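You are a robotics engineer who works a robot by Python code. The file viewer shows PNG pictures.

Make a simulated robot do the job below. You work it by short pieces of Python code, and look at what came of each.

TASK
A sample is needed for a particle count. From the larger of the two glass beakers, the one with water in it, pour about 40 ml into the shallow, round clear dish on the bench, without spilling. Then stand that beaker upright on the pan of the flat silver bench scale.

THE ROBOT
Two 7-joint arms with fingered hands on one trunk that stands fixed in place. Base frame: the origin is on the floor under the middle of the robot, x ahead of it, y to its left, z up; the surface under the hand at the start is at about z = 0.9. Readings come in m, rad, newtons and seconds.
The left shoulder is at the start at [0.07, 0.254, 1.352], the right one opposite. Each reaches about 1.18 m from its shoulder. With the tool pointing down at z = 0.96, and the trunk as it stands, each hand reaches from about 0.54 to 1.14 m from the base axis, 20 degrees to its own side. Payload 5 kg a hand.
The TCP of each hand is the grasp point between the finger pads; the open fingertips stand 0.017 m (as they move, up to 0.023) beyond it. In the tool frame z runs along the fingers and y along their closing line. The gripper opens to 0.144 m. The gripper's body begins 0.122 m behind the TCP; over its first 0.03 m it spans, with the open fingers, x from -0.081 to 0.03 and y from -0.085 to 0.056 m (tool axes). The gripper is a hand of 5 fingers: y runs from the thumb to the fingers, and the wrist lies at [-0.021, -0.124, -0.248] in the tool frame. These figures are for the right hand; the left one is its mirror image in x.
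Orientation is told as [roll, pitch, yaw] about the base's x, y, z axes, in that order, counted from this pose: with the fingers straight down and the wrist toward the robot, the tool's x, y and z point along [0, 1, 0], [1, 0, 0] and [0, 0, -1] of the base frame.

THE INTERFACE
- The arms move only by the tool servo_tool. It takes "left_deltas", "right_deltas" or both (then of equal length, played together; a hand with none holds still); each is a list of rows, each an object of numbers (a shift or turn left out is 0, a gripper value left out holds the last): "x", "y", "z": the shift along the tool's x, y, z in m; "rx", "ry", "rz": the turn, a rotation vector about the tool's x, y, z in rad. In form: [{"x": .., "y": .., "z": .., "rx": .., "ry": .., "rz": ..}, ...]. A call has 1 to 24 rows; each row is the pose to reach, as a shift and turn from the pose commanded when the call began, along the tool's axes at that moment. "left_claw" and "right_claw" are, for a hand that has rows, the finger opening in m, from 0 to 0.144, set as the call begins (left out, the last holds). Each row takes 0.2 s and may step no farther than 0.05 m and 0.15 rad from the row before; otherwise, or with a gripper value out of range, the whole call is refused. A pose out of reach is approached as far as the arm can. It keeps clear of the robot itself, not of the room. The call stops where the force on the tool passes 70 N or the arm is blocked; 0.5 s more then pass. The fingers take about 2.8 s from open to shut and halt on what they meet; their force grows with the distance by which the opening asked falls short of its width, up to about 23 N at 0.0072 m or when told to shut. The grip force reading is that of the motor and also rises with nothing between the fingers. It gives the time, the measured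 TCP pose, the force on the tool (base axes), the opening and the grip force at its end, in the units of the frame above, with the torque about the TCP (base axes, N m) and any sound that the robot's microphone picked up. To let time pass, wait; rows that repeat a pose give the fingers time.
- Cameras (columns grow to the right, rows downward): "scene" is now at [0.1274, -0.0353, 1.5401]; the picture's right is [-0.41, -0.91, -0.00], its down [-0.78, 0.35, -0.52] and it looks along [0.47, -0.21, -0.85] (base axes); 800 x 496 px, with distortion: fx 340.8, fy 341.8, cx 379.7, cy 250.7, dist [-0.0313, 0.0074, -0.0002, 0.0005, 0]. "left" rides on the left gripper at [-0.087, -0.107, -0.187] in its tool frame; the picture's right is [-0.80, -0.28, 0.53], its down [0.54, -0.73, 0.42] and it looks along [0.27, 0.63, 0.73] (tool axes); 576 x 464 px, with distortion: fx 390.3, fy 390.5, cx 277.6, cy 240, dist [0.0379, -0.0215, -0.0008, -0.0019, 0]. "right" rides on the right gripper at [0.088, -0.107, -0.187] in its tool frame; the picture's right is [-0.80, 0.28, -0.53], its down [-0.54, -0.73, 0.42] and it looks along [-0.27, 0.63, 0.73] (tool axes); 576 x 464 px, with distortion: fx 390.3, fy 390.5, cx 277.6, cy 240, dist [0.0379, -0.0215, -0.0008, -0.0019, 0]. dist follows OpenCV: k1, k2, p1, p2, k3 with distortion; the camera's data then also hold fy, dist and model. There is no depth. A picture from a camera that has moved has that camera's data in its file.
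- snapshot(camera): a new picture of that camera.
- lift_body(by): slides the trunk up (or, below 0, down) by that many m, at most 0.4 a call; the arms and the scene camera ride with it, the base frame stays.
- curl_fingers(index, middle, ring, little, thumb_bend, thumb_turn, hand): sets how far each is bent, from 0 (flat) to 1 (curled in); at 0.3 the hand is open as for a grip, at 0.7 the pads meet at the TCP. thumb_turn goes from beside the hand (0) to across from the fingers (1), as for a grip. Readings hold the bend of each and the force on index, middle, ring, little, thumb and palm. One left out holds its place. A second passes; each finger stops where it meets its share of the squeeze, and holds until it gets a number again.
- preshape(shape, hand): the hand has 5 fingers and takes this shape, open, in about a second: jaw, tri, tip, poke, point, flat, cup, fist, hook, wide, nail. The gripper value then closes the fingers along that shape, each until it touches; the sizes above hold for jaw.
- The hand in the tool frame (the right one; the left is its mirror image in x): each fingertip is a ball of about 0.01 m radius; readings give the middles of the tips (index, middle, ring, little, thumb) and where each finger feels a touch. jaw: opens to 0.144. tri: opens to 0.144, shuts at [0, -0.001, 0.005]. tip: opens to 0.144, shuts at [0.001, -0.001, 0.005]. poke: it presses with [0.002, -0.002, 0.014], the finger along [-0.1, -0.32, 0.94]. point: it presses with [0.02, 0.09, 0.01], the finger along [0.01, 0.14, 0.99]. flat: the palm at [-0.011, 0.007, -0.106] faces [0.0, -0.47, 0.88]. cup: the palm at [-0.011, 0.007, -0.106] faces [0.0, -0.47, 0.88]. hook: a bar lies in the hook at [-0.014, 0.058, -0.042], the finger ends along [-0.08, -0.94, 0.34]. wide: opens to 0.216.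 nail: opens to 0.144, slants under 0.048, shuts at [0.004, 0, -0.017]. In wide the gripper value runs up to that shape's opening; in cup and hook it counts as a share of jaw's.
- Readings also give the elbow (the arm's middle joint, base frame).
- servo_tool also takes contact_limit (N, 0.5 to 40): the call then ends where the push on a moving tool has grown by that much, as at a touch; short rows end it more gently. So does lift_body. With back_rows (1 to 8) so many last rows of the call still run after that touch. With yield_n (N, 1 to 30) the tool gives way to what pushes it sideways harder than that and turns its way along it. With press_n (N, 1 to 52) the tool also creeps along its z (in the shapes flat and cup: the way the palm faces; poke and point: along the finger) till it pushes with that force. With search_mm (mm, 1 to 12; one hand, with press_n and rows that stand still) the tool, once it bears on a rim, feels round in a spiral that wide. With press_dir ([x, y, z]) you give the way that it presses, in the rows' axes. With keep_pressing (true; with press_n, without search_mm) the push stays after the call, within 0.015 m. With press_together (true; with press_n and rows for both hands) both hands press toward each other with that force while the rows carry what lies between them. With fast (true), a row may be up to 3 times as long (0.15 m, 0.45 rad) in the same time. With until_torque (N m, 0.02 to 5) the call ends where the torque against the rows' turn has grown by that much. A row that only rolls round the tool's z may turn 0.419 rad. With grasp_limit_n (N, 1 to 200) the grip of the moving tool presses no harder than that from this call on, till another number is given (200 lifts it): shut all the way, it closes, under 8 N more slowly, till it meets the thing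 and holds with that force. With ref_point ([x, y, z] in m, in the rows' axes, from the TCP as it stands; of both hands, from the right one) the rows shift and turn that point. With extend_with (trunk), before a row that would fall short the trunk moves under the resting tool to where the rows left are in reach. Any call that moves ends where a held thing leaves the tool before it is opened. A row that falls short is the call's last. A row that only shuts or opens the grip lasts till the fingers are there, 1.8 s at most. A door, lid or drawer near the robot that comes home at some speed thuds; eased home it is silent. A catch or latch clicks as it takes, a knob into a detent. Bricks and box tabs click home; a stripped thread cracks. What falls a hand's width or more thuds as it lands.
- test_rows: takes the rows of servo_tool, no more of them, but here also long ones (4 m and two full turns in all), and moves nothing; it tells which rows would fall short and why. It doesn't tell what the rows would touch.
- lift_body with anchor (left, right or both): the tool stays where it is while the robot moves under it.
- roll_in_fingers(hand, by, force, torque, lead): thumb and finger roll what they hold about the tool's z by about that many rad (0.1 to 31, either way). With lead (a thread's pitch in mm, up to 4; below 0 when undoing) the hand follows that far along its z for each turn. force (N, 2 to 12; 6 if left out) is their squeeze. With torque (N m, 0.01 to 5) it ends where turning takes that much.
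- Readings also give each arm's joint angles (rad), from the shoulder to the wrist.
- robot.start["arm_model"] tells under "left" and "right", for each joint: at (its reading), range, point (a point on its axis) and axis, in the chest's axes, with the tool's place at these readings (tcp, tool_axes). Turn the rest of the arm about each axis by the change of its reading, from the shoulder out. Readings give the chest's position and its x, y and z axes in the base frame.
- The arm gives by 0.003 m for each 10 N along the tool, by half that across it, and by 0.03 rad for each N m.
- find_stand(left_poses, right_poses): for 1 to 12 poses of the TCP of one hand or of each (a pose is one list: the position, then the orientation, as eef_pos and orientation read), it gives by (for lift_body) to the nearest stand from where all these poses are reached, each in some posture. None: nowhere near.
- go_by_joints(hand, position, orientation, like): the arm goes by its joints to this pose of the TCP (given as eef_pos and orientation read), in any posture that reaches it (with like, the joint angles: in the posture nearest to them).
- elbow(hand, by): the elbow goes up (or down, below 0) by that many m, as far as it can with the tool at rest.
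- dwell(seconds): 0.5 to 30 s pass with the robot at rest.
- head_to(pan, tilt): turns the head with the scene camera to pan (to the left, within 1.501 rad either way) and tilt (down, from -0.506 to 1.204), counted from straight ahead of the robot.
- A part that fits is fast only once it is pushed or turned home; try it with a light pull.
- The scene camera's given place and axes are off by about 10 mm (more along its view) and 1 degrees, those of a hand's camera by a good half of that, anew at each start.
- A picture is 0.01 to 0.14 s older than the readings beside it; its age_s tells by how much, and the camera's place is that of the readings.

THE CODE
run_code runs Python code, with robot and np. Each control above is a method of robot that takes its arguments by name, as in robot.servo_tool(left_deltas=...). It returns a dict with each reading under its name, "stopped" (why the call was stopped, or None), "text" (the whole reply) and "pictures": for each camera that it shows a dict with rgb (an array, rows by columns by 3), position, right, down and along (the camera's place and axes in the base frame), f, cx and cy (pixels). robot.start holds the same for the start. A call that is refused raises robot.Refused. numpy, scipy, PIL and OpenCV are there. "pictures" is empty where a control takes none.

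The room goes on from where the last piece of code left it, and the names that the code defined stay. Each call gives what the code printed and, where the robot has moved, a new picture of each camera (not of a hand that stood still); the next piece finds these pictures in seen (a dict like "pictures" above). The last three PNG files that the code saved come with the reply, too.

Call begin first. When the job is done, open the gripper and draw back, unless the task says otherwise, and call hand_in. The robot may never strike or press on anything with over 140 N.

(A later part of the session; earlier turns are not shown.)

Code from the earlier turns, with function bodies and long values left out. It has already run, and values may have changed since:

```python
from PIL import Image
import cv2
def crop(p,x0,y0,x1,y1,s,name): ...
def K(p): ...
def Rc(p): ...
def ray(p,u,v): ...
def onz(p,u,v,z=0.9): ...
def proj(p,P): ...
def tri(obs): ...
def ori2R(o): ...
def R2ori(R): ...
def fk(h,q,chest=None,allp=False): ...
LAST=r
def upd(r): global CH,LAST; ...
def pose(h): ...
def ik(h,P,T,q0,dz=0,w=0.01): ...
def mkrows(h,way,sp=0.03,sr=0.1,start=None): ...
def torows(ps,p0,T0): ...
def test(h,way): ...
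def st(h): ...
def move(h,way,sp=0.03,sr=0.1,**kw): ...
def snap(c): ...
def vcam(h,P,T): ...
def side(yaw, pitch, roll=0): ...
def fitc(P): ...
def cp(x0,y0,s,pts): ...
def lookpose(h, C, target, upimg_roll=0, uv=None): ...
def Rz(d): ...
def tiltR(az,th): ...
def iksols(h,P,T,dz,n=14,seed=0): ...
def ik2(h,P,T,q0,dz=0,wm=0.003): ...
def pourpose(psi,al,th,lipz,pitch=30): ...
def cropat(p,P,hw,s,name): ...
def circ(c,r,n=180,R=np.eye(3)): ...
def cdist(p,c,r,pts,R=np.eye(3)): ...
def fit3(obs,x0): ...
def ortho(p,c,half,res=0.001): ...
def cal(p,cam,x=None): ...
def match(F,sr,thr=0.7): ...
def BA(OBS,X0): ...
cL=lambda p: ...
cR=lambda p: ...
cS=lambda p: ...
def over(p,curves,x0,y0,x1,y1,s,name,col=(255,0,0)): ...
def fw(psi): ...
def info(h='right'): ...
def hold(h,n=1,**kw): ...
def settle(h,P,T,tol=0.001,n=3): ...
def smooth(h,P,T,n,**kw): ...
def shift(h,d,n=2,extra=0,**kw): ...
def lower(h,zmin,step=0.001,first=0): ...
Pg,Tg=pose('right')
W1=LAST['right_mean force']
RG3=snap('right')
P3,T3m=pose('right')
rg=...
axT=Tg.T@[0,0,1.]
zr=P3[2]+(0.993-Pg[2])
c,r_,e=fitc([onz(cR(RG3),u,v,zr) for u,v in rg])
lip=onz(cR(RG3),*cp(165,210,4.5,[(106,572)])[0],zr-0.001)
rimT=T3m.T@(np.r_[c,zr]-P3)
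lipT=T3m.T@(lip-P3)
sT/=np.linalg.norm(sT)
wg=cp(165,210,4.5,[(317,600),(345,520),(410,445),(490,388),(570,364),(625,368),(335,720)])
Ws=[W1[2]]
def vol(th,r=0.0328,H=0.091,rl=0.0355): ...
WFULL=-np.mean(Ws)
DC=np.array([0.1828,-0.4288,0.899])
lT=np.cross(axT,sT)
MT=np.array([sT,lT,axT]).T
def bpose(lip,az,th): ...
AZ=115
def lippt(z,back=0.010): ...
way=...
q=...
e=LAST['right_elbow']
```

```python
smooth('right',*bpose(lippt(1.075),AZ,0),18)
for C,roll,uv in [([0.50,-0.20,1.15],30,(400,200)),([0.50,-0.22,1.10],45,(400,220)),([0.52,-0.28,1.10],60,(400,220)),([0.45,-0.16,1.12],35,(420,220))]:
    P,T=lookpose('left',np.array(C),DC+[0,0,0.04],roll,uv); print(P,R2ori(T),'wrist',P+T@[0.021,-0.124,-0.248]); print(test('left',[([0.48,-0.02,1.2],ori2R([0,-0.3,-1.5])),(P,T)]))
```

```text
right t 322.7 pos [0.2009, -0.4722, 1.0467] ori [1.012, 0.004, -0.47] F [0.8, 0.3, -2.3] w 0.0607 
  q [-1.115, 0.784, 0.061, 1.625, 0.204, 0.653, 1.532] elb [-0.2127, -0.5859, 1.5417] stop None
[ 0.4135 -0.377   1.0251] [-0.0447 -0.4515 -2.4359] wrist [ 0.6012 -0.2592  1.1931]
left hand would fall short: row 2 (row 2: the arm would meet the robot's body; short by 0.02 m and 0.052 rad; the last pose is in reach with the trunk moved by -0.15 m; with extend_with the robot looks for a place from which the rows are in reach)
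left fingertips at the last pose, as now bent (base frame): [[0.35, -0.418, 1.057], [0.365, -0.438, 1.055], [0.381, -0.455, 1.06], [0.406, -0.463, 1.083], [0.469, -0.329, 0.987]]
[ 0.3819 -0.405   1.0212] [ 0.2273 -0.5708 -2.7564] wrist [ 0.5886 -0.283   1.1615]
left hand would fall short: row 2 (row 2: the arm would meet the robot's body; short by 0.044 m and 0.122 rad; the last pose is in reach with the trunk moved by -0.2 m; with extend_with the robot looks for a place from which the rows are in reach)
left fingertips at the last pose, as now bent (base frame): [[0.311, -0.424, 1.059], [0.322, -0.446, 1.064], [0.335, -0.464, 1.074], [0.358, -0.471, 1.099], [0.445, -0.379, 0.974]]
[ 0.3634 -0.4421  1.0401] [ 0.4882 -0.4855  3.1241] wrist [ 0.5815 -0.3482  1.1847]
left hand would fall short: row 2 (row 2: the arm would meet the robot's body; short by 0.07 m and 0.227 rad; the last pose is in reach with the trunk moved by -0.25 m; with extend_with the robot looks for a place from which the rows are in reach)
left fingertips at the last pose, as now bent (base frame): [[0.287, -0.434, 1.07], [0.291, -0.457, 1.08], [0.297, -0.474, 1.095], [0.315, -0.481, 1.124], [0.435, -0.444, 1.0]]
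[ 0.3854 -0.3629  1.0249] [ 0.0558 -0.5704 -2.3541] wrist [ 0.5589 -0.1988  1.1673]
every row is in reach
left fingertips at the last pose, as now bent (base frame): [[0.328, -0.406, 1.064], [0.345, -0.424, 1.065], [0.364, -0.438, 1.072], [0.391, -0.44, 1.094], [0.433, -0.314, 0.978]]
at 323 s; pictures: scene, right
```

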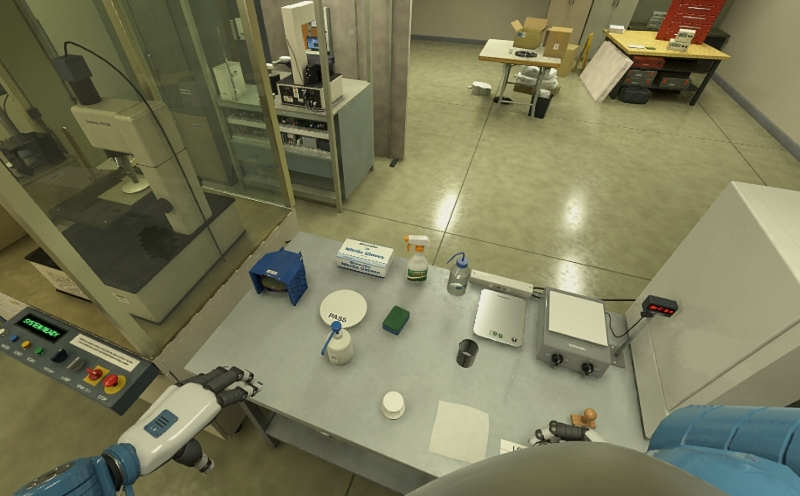

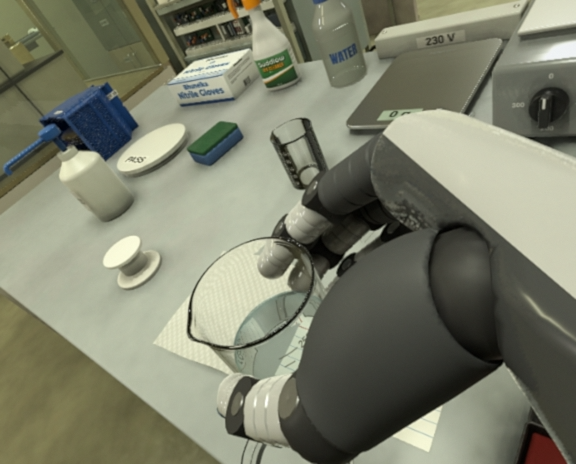

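```python
PLm,TLm=lookpose('left',np.array([0.455,-0.135,1.135]),DC+[0,0,0.04],40,(420,220))
w=[([0.48,0.0,1.22],ori2R([0,-0.35,-1.5])),(PLm+[0.02,0.06,0.08],TLm),(PLm,TLm)]
print(test('left',w))
move('left',w,sp=0.025,sr=0.1); st('right')
upd(robot.dwell(seconds=1))
L11=snap('left'); P,T=pose('right')
def bcurves():
    P,T=pose('right'); Rb=T@MT; c=P+T@rimT
    return [circ(c,0.035,36,Rb),circ(c-0.093*Rb[:,2],0.035,36,Rb),[P+T@lipT]]
dishc=[circ(DC+[0,0,0.013],0.0435,36)]
over(cL(L11),bcurves()+dishc,300,40,540,320,3.5,'a.png')
```

```text
every row is in reach
left fingertips at the last pose, as now bent (base frame): [[0.336, -0.383, 1.083], [0.353, -0.401, 1.086], [0.371, -0.415, 1.095], [0.396, -0.416, 1.119], [0.447, -0.296, 1.0]]
left t 329.3 pos [0.3964, -0.3418, 1.0467] ori [0.141, -0.562, -2.408] F [0.0, 0.8, 0.4] w 0.1437 
  q [0.93, -0.119, -1.944, 0.93, -0.436, 0.902, 0.986] elb [0.4342, 0.1623, 1.4378] stop None
right t 329.3 pos [0.2009, -0.4744, 1.0444] ori [1.011, 0.003, -0.471] F [-0.7, 0.8, -3.5] w 0.0607 
  q [-1.114, 0.78, 0.059, 1.628, 0.202, 0.648, 1.527] elb [-0.2145, -0.5824, 1.5457] stop None
at 330 s; pictures: scene, left, a.png
```

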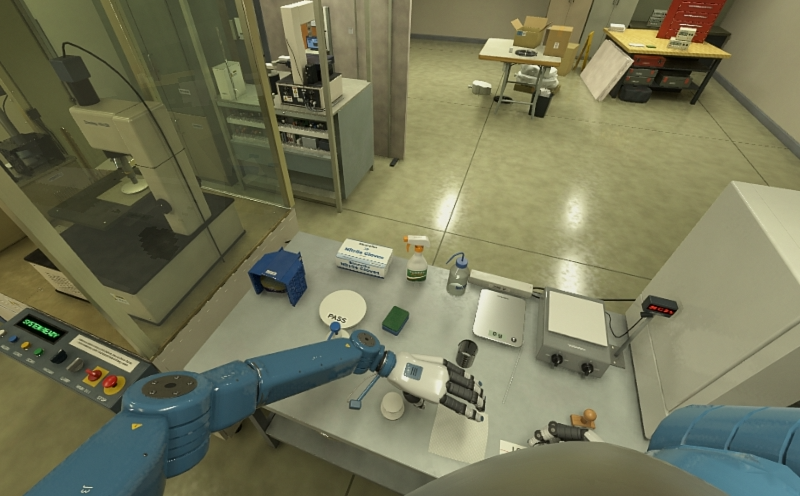

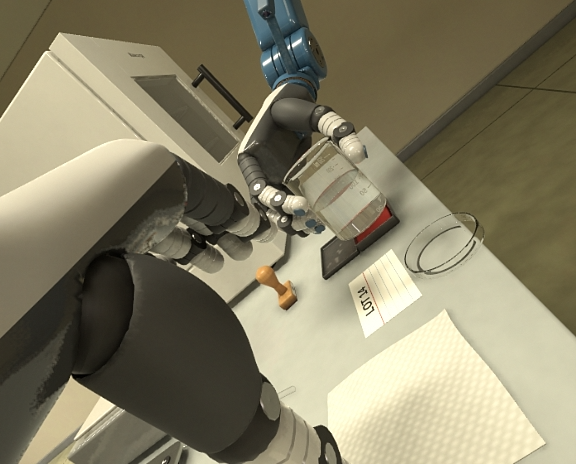

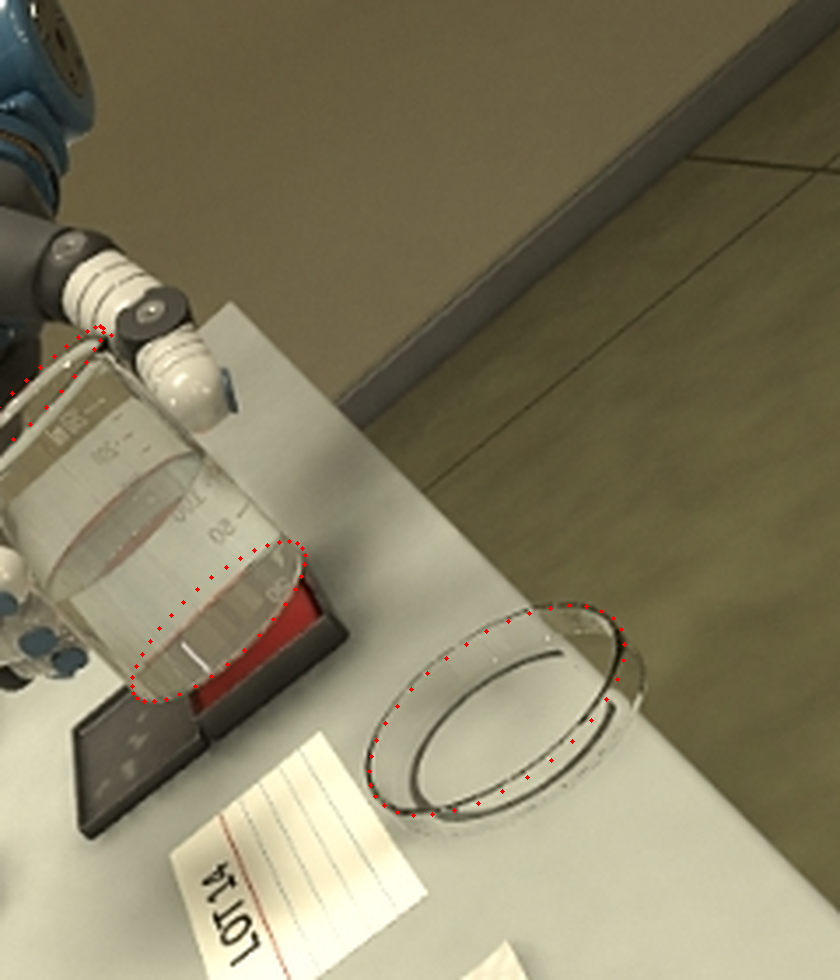

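```python
LUP0=L11
def lipz(th): return 0.899+0.093*np.cos(np.radians(th))-0.003*np.sin(np.radians(th))+np.interp(th,[0,25,44,52,70],[0.083,0.035,0.016,0.012,0.014])
def ppose(th): return bpose(lippt(lipz(th),0.008),AZ,th)
def state():
    P,T=pose('right'); a=T@axT; print('  tilt %.2f az %.1f'%(np.degrees(np.arccos(a[2])),np.degrees(np.arctan2(a[1],a[0]))),'lip-dish',P+T@lipT-DC,'t',LAST['clock'],LAST['stopped'])
ths=44*(0.5-0.5*np.cos(np.pi*np.arange(1,25)/24))
print(test('right',[ppose(t) for t in (10,25,44,55,66)]))
upd(robot.servo_tool(right_deltas=torows([ppose(t) for t in ths],*pose('right')),contact_limit=5)); st('right'); state()
settle('right',*ppose(44)); state(); info()
L12=snap('left');R12=snap('right')
over(cL(L12),bcurves()+dishc,320,130,520,310,5,'a.png')
over(cR(R12),bcurves()[:1]+dishc+[[np.r_[(pose('right')[0]+pose('right')[1]@lipT)[:2],0.90]]],60,210,360,464,3.5,'b.png')
```

```text
every row is in reach
right fingertips at the last pose, as now bent (base frame): [[0.237, -0.468, 0.995], [0.238, -0.492, 0.995], [0.231, -0.516, 0.994], [0.22, -0.539, 1.006], [0.179, -0.474, 0.935]]
right t 335.9 pos [0.2071, -0.4813, 0.9832] ori [0.485, -0.579, -0.323] F [-0.3, 0.3, -2.6] w 0.0607 
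  q [-0.963, 0.349, 0.239, 1.524, -0.047, 0.726, 0.848] elb [-0.2673, -0.421, 1.4437] stop None
  tilt 43.83 az 114.8 lip-dish [ 0.0037 -0.0079  0.0801] t 335.9 None
right t 340.2 pos [0.2063, -0.4804, 0.9851] ori [0.479, -0.581, -0.31] F [-0.3, 0.0, -1.4] w 0.0607 
  q [-0.969, 0.353, 0.239, 1.529, -0.049, 0.726, 0.846] elb [-0.2676, -0.424, 1.4473] stop None
  tilt 44.12 az 115.3 lip-dish [ 0.0025 -0.0072  0.0817] t 340.2 None
  ff [8.4, 5.5, 2.6, 0.0, 17.3, 0.0] bend [0.53, 0.52, 0.55, 0.56, 0.55, 1.0] grip 16.7 
  tips [[0.0093, 0.0395, 0.006], [-0.0151, 0.0423, 0.005], [-0.0389, 0.0372, -0.0001], [-0.0611, 0.0392, -0.0175], [0.0015, -0.0433, 0.0044]] tq [0.06, 0.05, -0.01]
   right_touch: [[0.0072, 0.0335, 0.0046], [-0.0156, 0.0346, 0.004], [-0.0372, 0.0299, 0.003], -, [0.0005, -0.0346, 0.0031]]
at 341 s; pictures: scene, right, a.png, b.png
```

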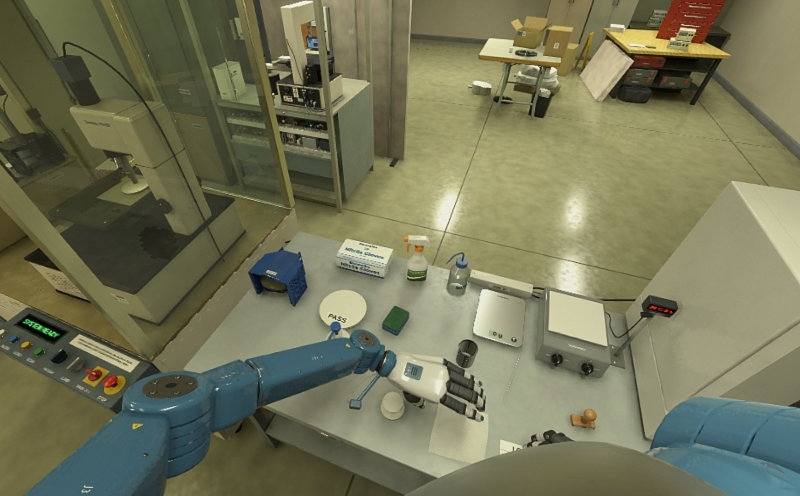

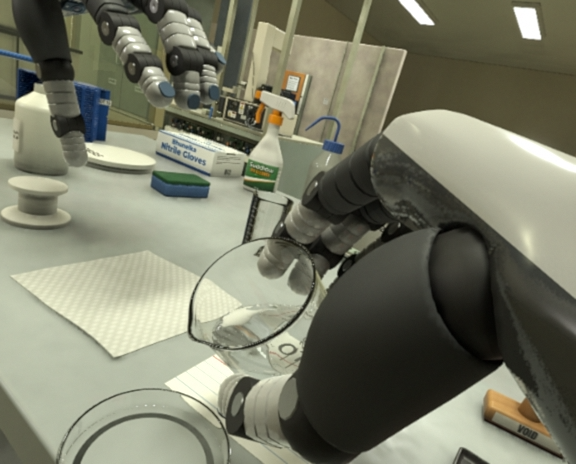

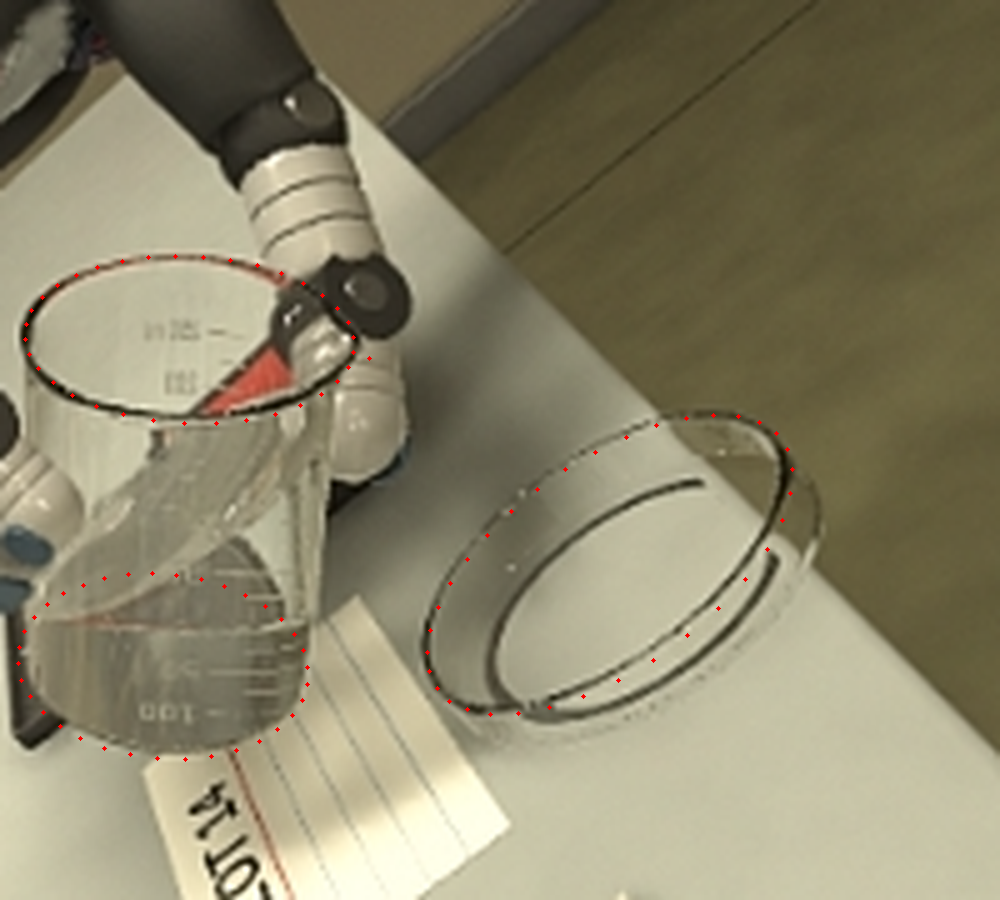

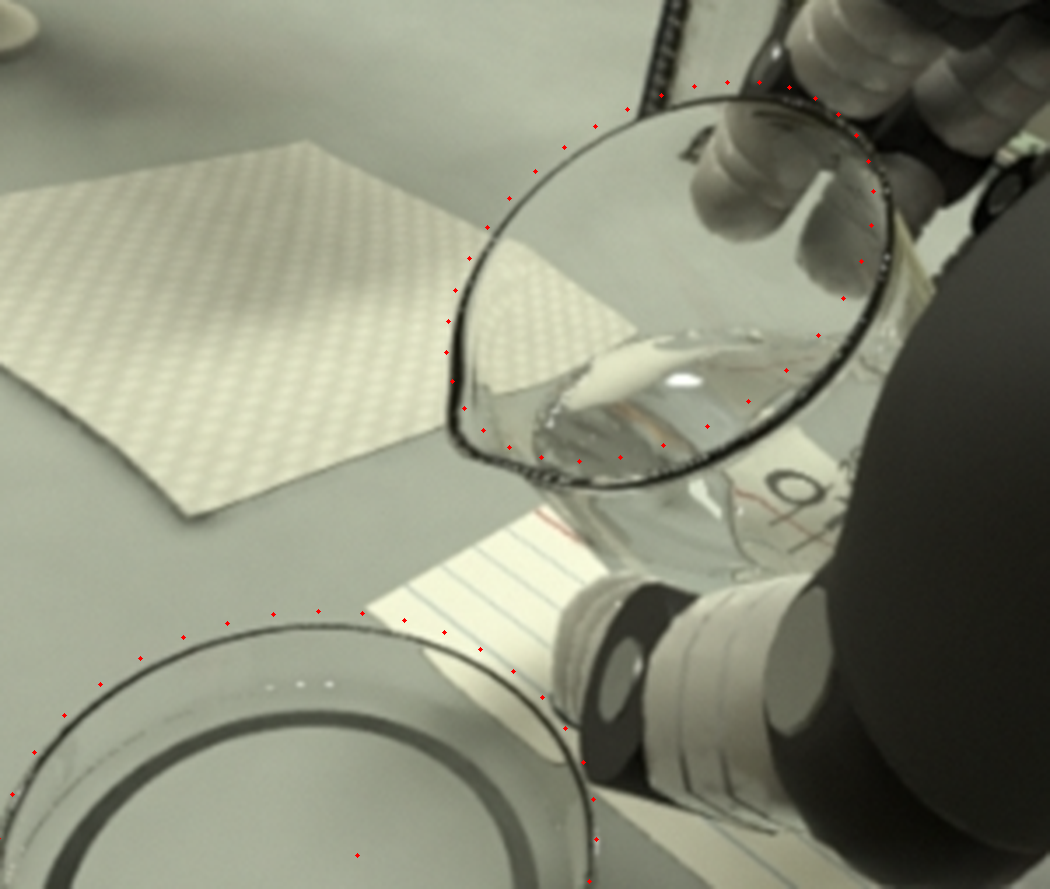

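```python
def weigh(n=2):
    w=[]
    for i in range(n): upd(robot.dwell(seconds=30)); w.append(-LAST['right_mean force'][2])
    print('  weights',w,'mean %.3f'%np.mean(w),'poured ml %.1f'%((WFULL-np.mean(w))/9.81e-3)); return w
w44=weigh(2); state()
TH=44.0
def tilt(seq,**kw):
    global TH
    r=upd(robot.servo_tool(right_deltas=torows([ppose(t) for t in seq],*ppose(TH)),**kw)); TH=float(seq[-1]); state(); return r
def strip(ps,box,s,name):
    ims=[np.array(Image.fromarray(p['rgb']).crop(box).resize((int((box[2]-box[0])*s),int((box[3]-box[1])*s)),Image.LANCZOS)) for p in ps]; Image.fromarray(np.hstack(ims)).save(name)
Rs=[];Ls=[]
tilt(np.linspace(44,51,7)[1:]); Rs.append(snap('right'))
tilt(np.linspace(51,57,8)[1:]); Rs.append(snap('right')); Ls.append(snap('left'))
tilt([57]*3); Rs.append(snap('right'))
tilt(np.linspace(57,47,6)[1:]); Ls.append(snap('left'))
wa=weigh(3)
Ls.append(snap('left'))
strip(Rs,(70,270,290,464),2.6,'a.png'); strip(Ls,(340,170,500,300),3.5,'b.png')
```

```text
weights [2.37, 2.43] mean 2.400 poured ml 0.4
  tilt 44.16 az 115.3 lip-dish [ 0.0024 -0.0071  0.0817] t 401.2 None
  tilt 50.78 az 115.3 lip-dish [ 0.0024 -0.0065  0.0685] t 402.6 None
  tilt 56.55 az 115.1 lip-dish [ 0.0032 -0.0072  0.0613] t 404.9 None
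  tilt 57.07 az 115.1 lip-dish [ 0.002  -0.0068  0.0608] t 406.7 None
  tilt 47.00 az 114.9 lip-dish [ 0.0029 -0.0086  0.0757] t 408.7 None
  weights [2.39, 2.39, 2.39] mean 2.390 poured ml 1.4
at 500 s; pictures: scene, right, a.png, b.png
```

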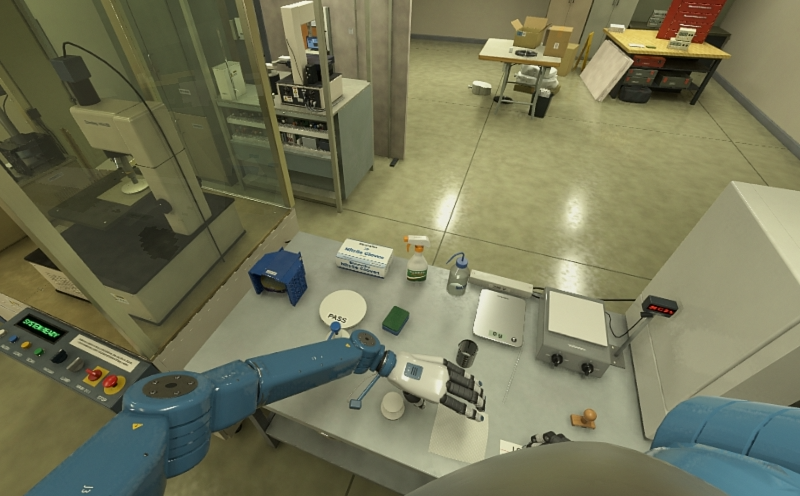

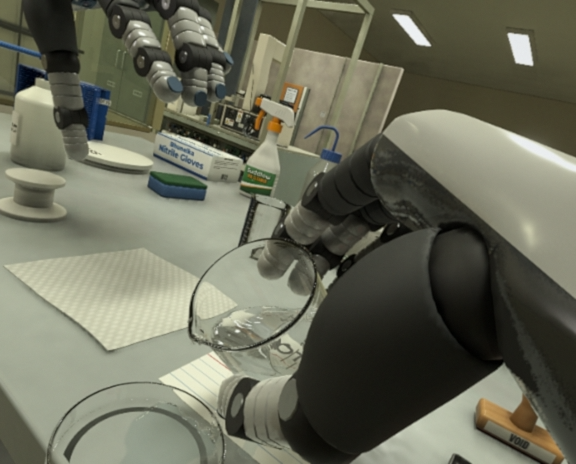

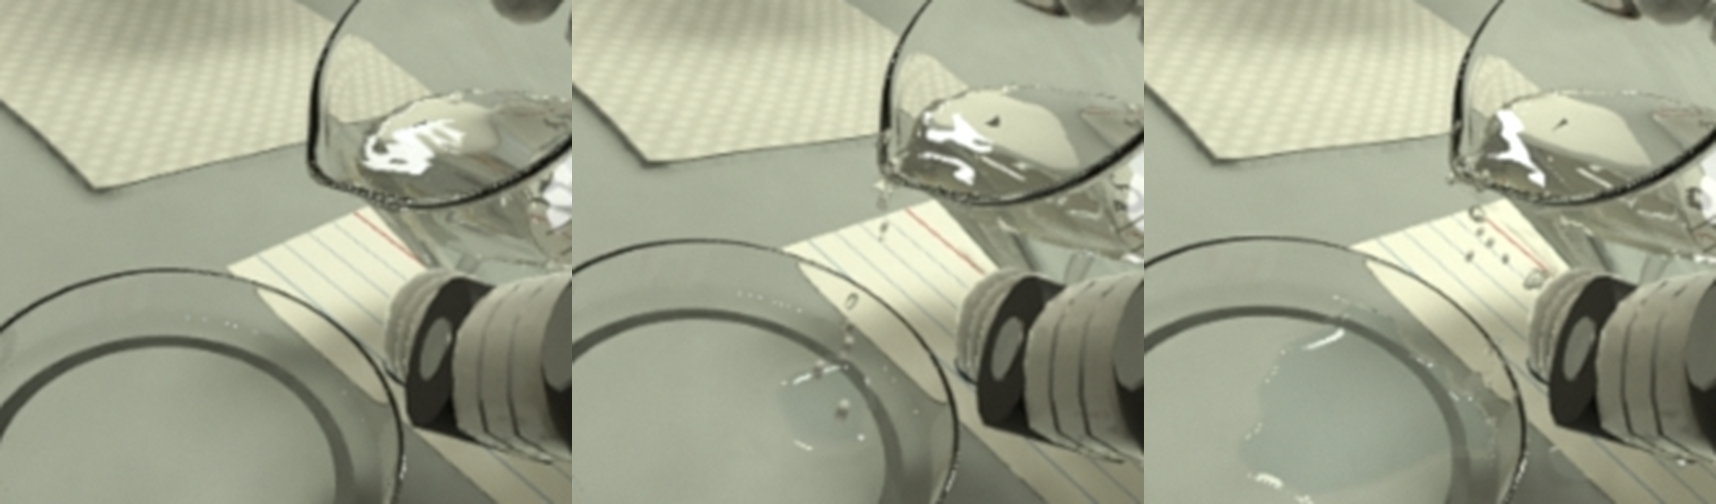

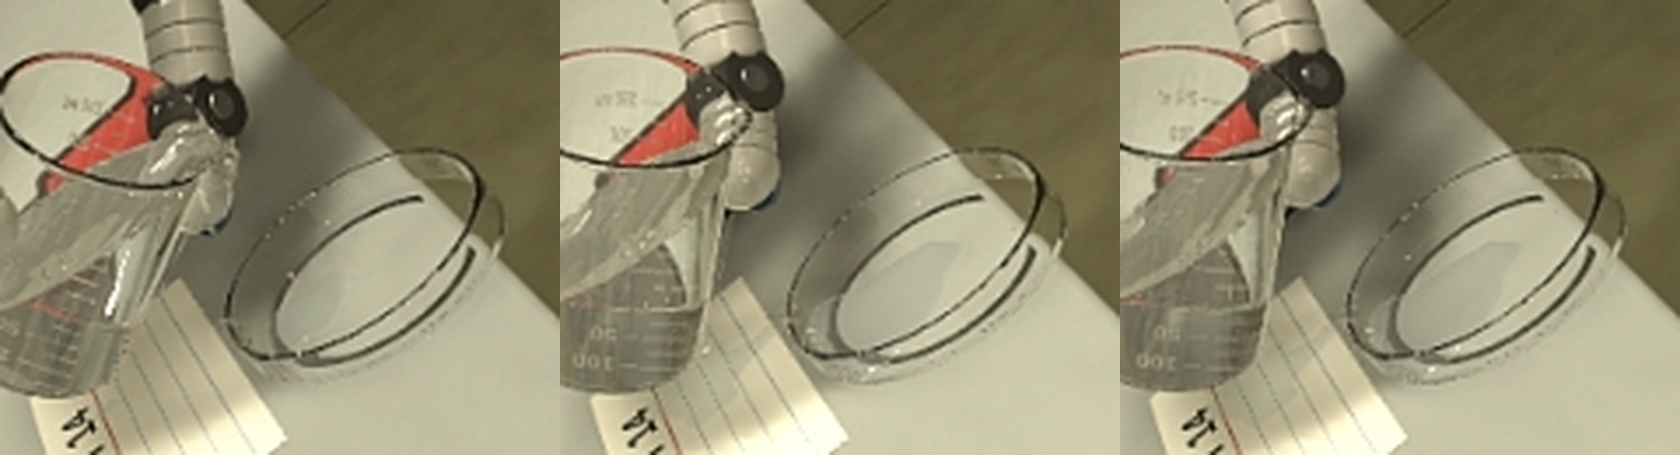

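```python
Rn=snap('right')
strip([L12,Ls[2]],(355,205,465,305),7.5,'a.png')
strip([Rs[1],Rs[2]],(130,310,270,464),6,'b.png')
strip([R12,Rn],(130,330,310,464),4.6,'c.png')
```

```text
at 500 s; pictures: a.png, b.png, c.png
```

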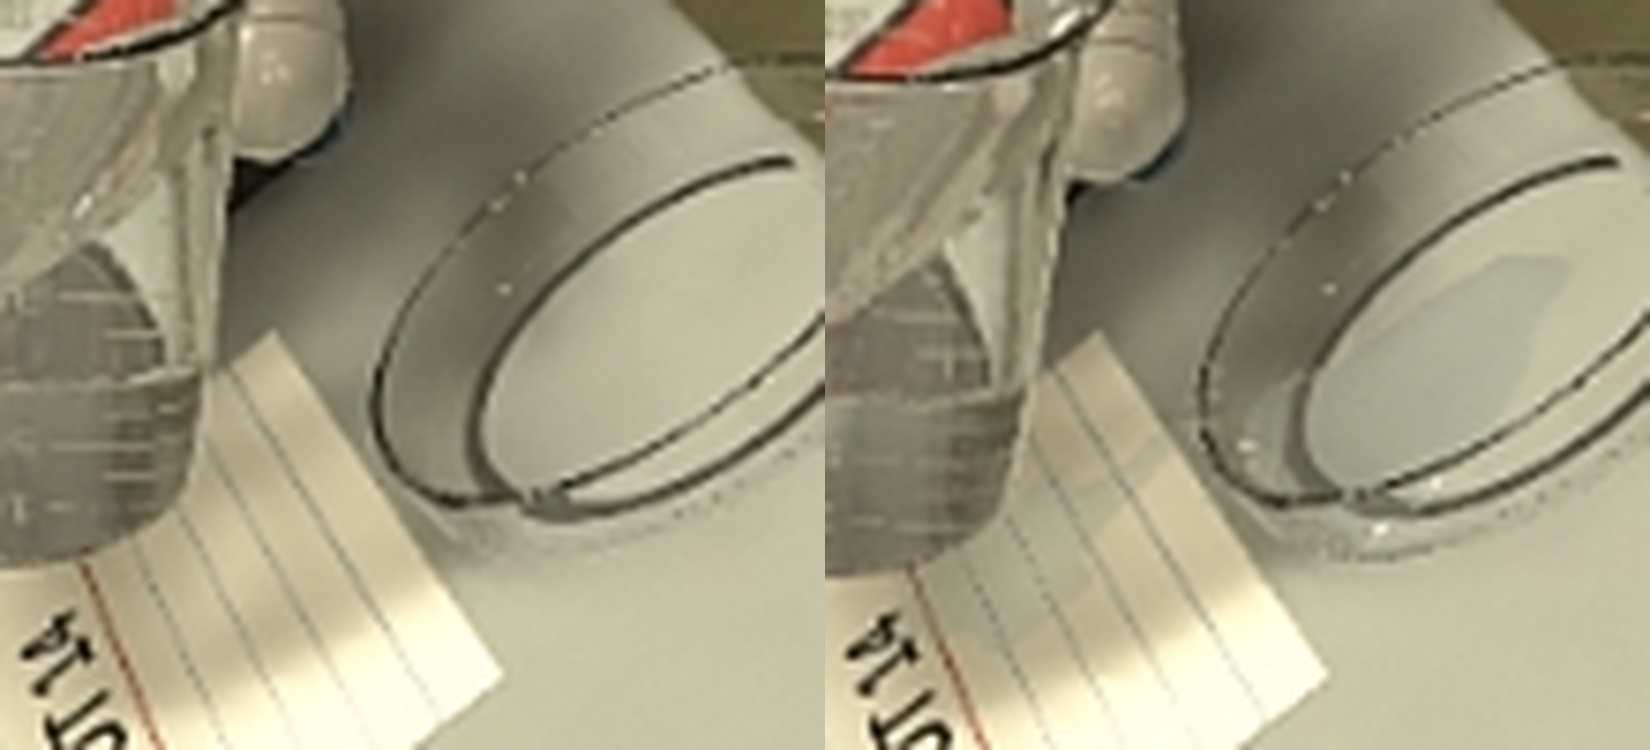

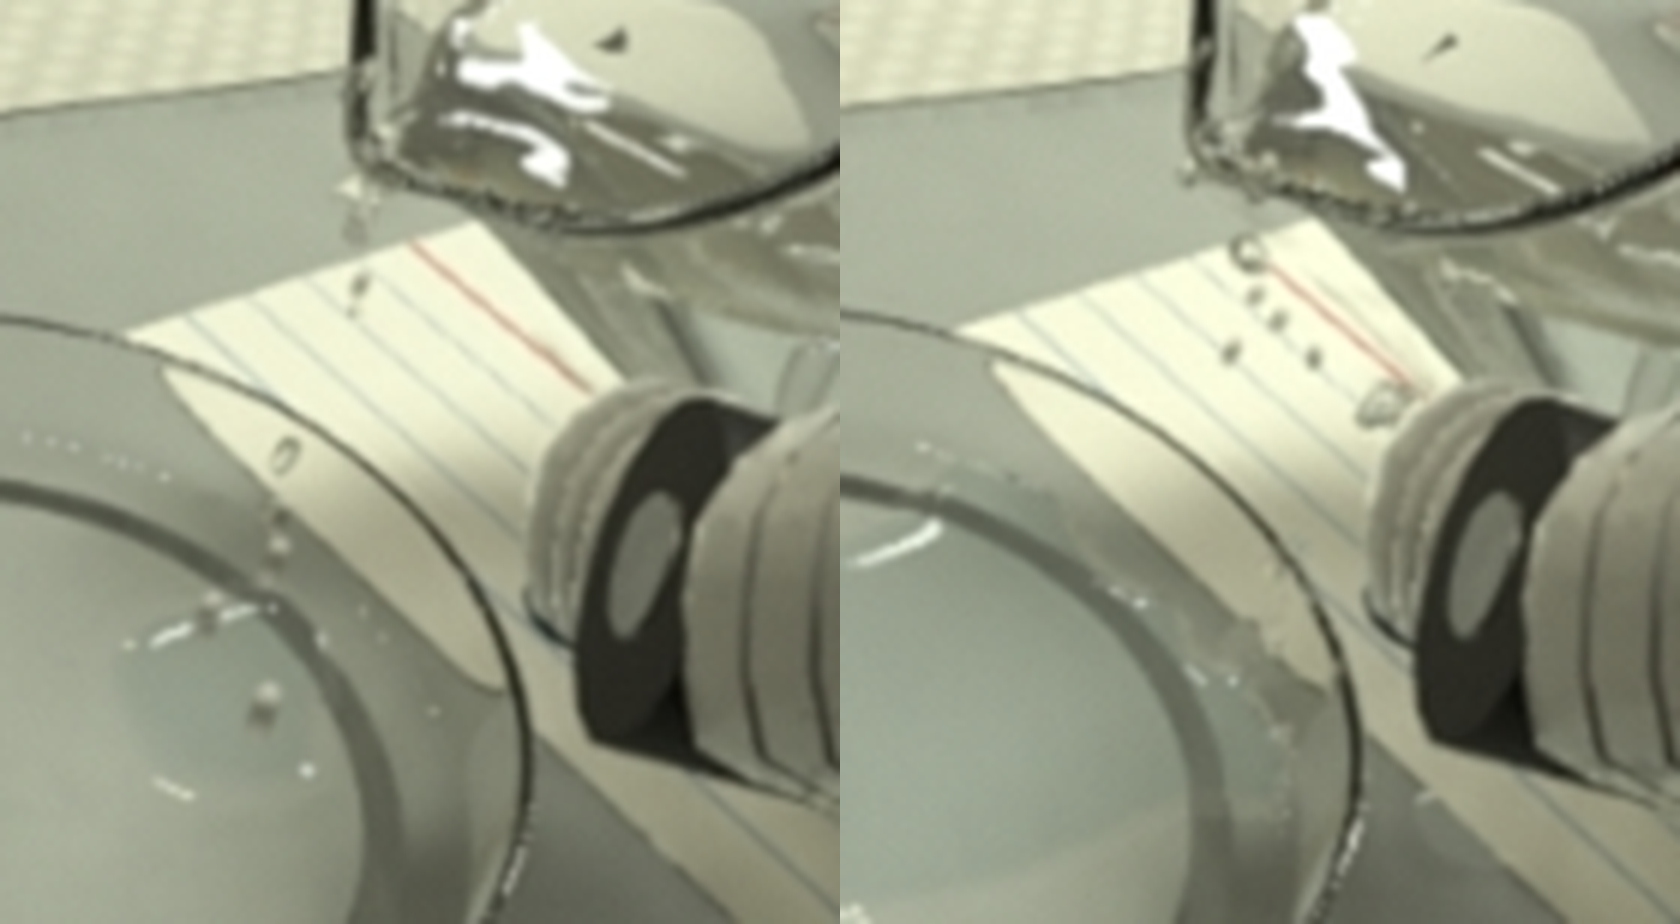

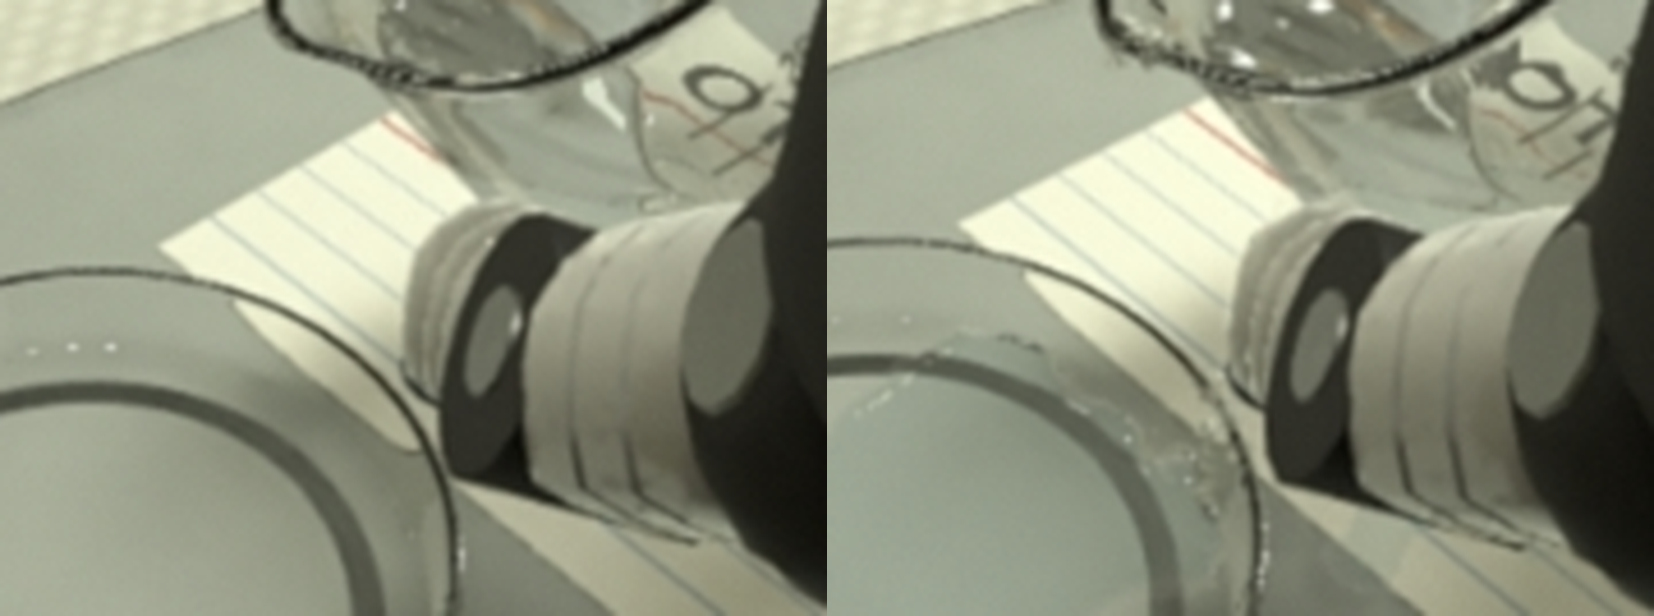

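```python
def avg(c,n=4):
    ps=[snap(c) for i in range(n)]; d=dict(ps[-1]); d['rgb']=np.mean([p['rgb'] for p in ps],0).round().astype(np.uint8); return d
La=avg('left')
c0=np.array([0.2,-0.465,0.899])
A=ortho(cL(L11),c0,0.09,0.00025);Bm=ortho(cL(La),c0,0.09,0.00025)
def chroma(a):
    a=cv2.GaussianBlur(a.astype(np.float32),(0,0),3); return np.clip((a[...,2]/a[...,0]-0.70)/0.25*255,0,255).astype(np.uint8)
im=np.hstack([Bm,cv2.cvtColor(chroma(Bm),cv2.COLOR_GRAY2RGB)])
for k in range(-4,11):
    p=DC-0.01*k*fw(AZ); cv2.circle(im,(int(360+(p[0]-c0[0])/0.00025),int(360-(p[1]-c0[1])/0.00025)),3 if k else 6,(255,0,0),-1)
Image.fromarray(im).save('a.png')
wa+=weigh(5); print(np.mean(wa),np.mean(list(-np.array(Ws))+w44))
```

```text
weights [2.37, 2.36, 2.42, 2.46, 2.44] mean 2.410 poured ml -0.6
2.4025 2.402857142857143
at 650 s; pictures: scene, a.png
```

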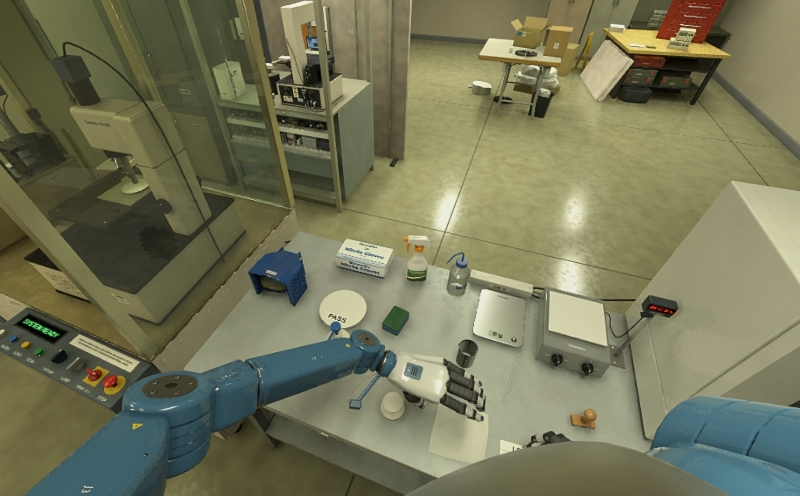

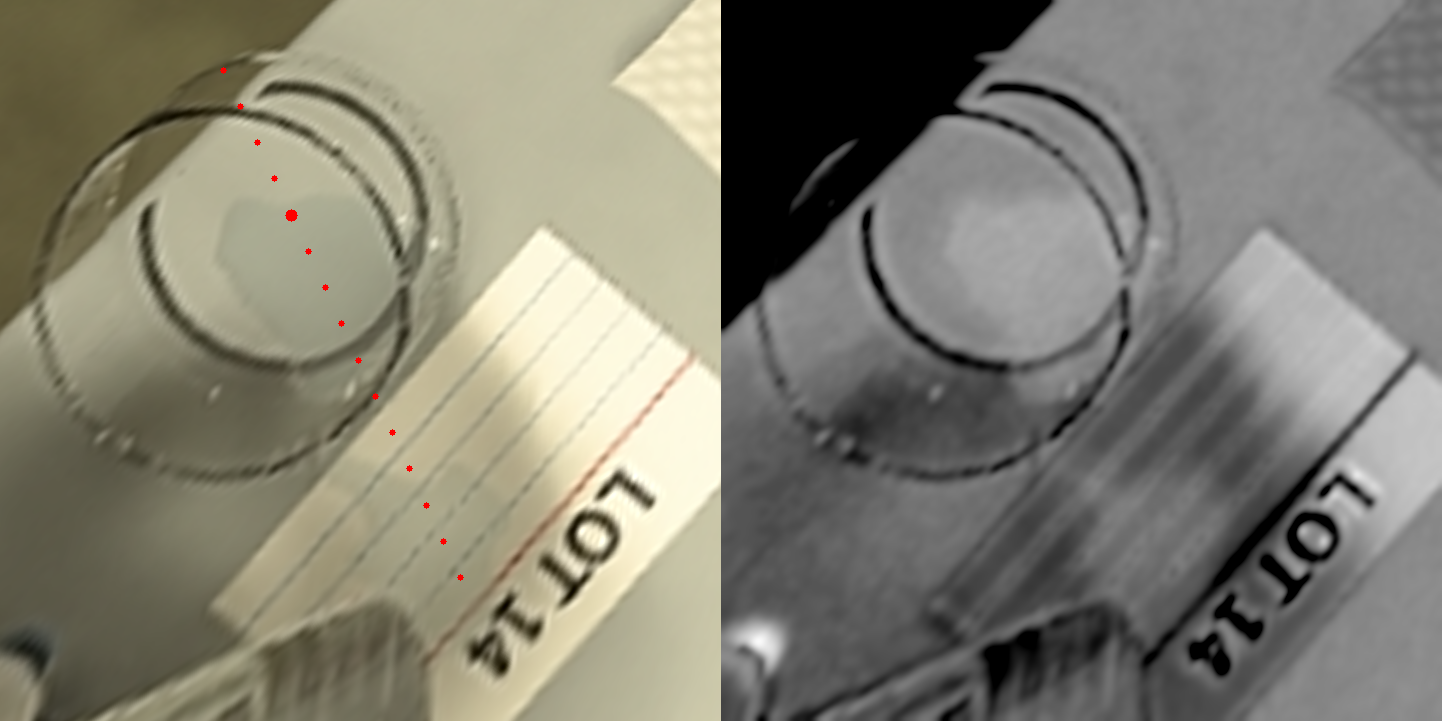

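```python
from scipy.optimize import brentq
def volh(th,h,r=0.0328,H=0.091,rl=0.034):
    g=np.linspace(-r,r,201); t=np.radians(th); z=np.clip(H-(rl-g)*np.tan(t)+h/np.cos(t),0,H); return np.trapezoid(2*np.sqrt(np.clip(r*r-g*g,0,None))*z,g)*1e6
def sim(th0,seq,k,n,Vout=2.5,V0=145,verbose=False):
    Q=lambda h:(k*0.585*max(h,0)**2 if n==2 else k*0.179*max(h,0)**2.5)
    head=lambda th,V:brentq(lambda h:volh(th,h)-V,-0.07,0.04)*1000
    hq=brentq(lambda h:Q(h)-0.8,0,10); h0=head(57,V0-2.0)-hq
    V=V0-Vout; th=th0; ts=np.arange(len(seq)+1)*0.2; low=0;pk=0;log=[]
    for t in np.arange(0,ts[-1]+0.4,0.02):
        th+=(np.interp(t,ts,np.r_[th0,seq])-th)*0.02/0.08
        q=Q(head(th,V)-h0); V-=q*0.02; pk=max(pk,q); low+=q*0.02*(q<6); log.append(q)
    return round(V0-V,1),round(pk),round(low,1)
for seq in ([54.5,59,63,64,64.8,65.5,66,66,66,58,50,45],[54.5,59,63,64,64.8,65.5,66,66,58,50,45],[54.5,59,62.5,63.3,64,64.6,65.2,65.7,66,66,58,50,45],[55,60,64,65,66,67,67,59,51,45]):
    print(seq,[sim(50,seq,k,n) for n in (2,2.5) for k in (0.5,1,2)])
for th in (56,60,66):
    P,T=bpose(lippt(0.899+0.052,0.008),AZ,th)
    for nm,p,r in (('tip',[0.001,-0.0433,0.0044],0.011),('ip',[0.0,-0.060,-0.02],0.015),('mcp',[0,-0.06,-0.06],0.018),('base',[0,-0.05,-0.11],0.028),('wrist',[-0.021,-0.124,-0.248],0.055)):
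        w=P+T@p-DC; print(th,nm,'r',round(np.linalg.norm(w[:2]),3),'low',round(w[2]-r,3),end=' | ')
    print()
```

```text
[54.5, 59, 63, 64, 64.8, 65.5, 66, 66, 66, 58, 50, 45] [(25.1, 18, 0.6), (32.8, 26, 0.5), (40.1, 38, 0.4), (25.8, 19, 0.7), (32.4, 26, 0.6), (38.5, 37, 0.4)]
[54.5, 59, 63, 64, 64.8, 65.5, 66, 66, 58, 50, 45] [(22.4, 18, 0.7), (29.8, 26, 0.5), (37.3, 38, 0.4), (23.1, 19, 0.7), (29.5, 26, 0.6), (35.8, 37, 0.3)]
[54.5, 59, 62.5, 63.3, 64, 64.6, 65.2, 65.7, 66, 66, 58, 50, 45] [(25.8, 16, 0.8), (33.3, 22, 0.5), (40.2, 33, 0.4), (26.3, 17, 0.8), (32.7, 22, 0.5), (38.5, 31, 0.4)]
[55, 60, 64, 65, 66, 67, 67, 59, 51, 45] [(23.0, 23, 0.6), (31.2, 31, 0.4), (39.5, 46, 0.3), (24.1, 24, 0.7), (31.2, 32, 0.5), (38.2, 45, 0.4)]
56 tip r 0.042 low 0.024 | 56 ip r 0.056 low 0.027 | 56 mcp r 0.079 low 0.053 | 56 base r 0.106 low 0.086 | 56 wrist r 0.252 low 0.106 | 
60 tip r 0.043 low 0.026 | 60 ip r 0.056 low 0.028 | 60 mcp r 0.079 low 0.053 | 60 base r 0.105 low 0.086 | 60 wrist r 0.252 low 0.104 | 
66 tip r 0.045 low 0.029 | 66 ip r 0.057 low 0.03 | 66 mcp r 0.079 low 0.054 | 66 base r 0.104 low 0.086 | 66 wrist r 0.254 low 0.1 |
at 650 s; pictures: none, as the robot has not moved
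```

```python
SEQ=[54.5,59,63,64,65,65.7,66.4,67,67,67,59,51,45]
print([sim(50,SEQ,k,n) for n in (2,2.5) for k in (0.5,1,2)])
def lipz2(th,m=0.008): return 0.899+max(0.047,0.093*np.cos(np.radians(th))-0.003*np.sin(np.radians(th))+m)
def ppose2(th,m=0.008): return bpose(lippt(lipz2(th,m),0.006),AZ,th)
smooth('right',*ppose2(50),8,contact_limit=4)
settle('right',*ppose2(50)); upd(robot.dwell(seconds=3)); state(); info()
print(test('right',[ppose2(t) for t in (59,67)]))
Lb=avg('left');Rb0=snap('right')
over(cL(Lb),bcurves()+dishc,320,150,520,310,5,'a.png')
```

```text
[(29.8, 19, 0.7), (38.3, 27, 0.5), (45.9, 38, 0.4), (30.8, 20, 0.6), (37.9, 27, 0.6), (44.3, 37, 0.4)]
right t 651.4 pos [0.2056, -0.4791, 0.9737] ori [0.387, -0.649, -0.261] F [0.4, 0.5, -2.5] w 0.0602 
  q [-0.932, 0.302, 0.253, 1.482, -0.075, 0.777, 0.744] elb [-0.2669, -0.4006, 1.431] stop None
right t 655.1 pos [0.2075, -0.477, 0.9744] ori [0.386, -0.649, -0.261] F [0.3, -0.1, -2.3] w 0.0602 
  q [-0.937, 0.3, 0.253, 1.491, -0.075, 0.773, 0.742] elb [-0.2692, -0.4003, 1.4346] stop None
  tilt 49.96 az 115.0 lip-dish [ 0.0042 -0.0044  0.0661] t 658.4 None
  ff [9.2, 5.1, 1.9, 0.0, 17.4, 0.1] bend [0.54, 0.53, 0.56, 0.56, 0.55, 1.0] grip 16.9 
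  tips [[0.008, 0.0392, 0.0053], [-0.0161, 0.0425, 0.0039], [-0.0388, 0.0363, -0.0001], [-0.0611, 0.0392, -0.0175], [-0.0002, -0.0427, 0.0041]] tq [0.06, 0.01, 0.03]
   left_mean force: [-0.09, -0.02, 0.09]
   right_mean force: [-0.1, -0.03, -2.44]
   right_touch: [[0.0082, 0.0313, 0.0049], [-0.0155, 0.0335, 0.0029], [-0.0369, 0.0289, 0.0026], -, [-0.0009, -0.0349, 0.0037]]
every row is in reach
right fingertips at the last pose, as now bent (base frame): [[0.233, -0.467, 0.993], [0.234, -0.491, 0.995], [0.227, -0.514, 0.993], [0.216, -0.536, 1.006], [0.176, -0.472, 0.934]]
at 658 s; pictures: scene, right, a.png
```

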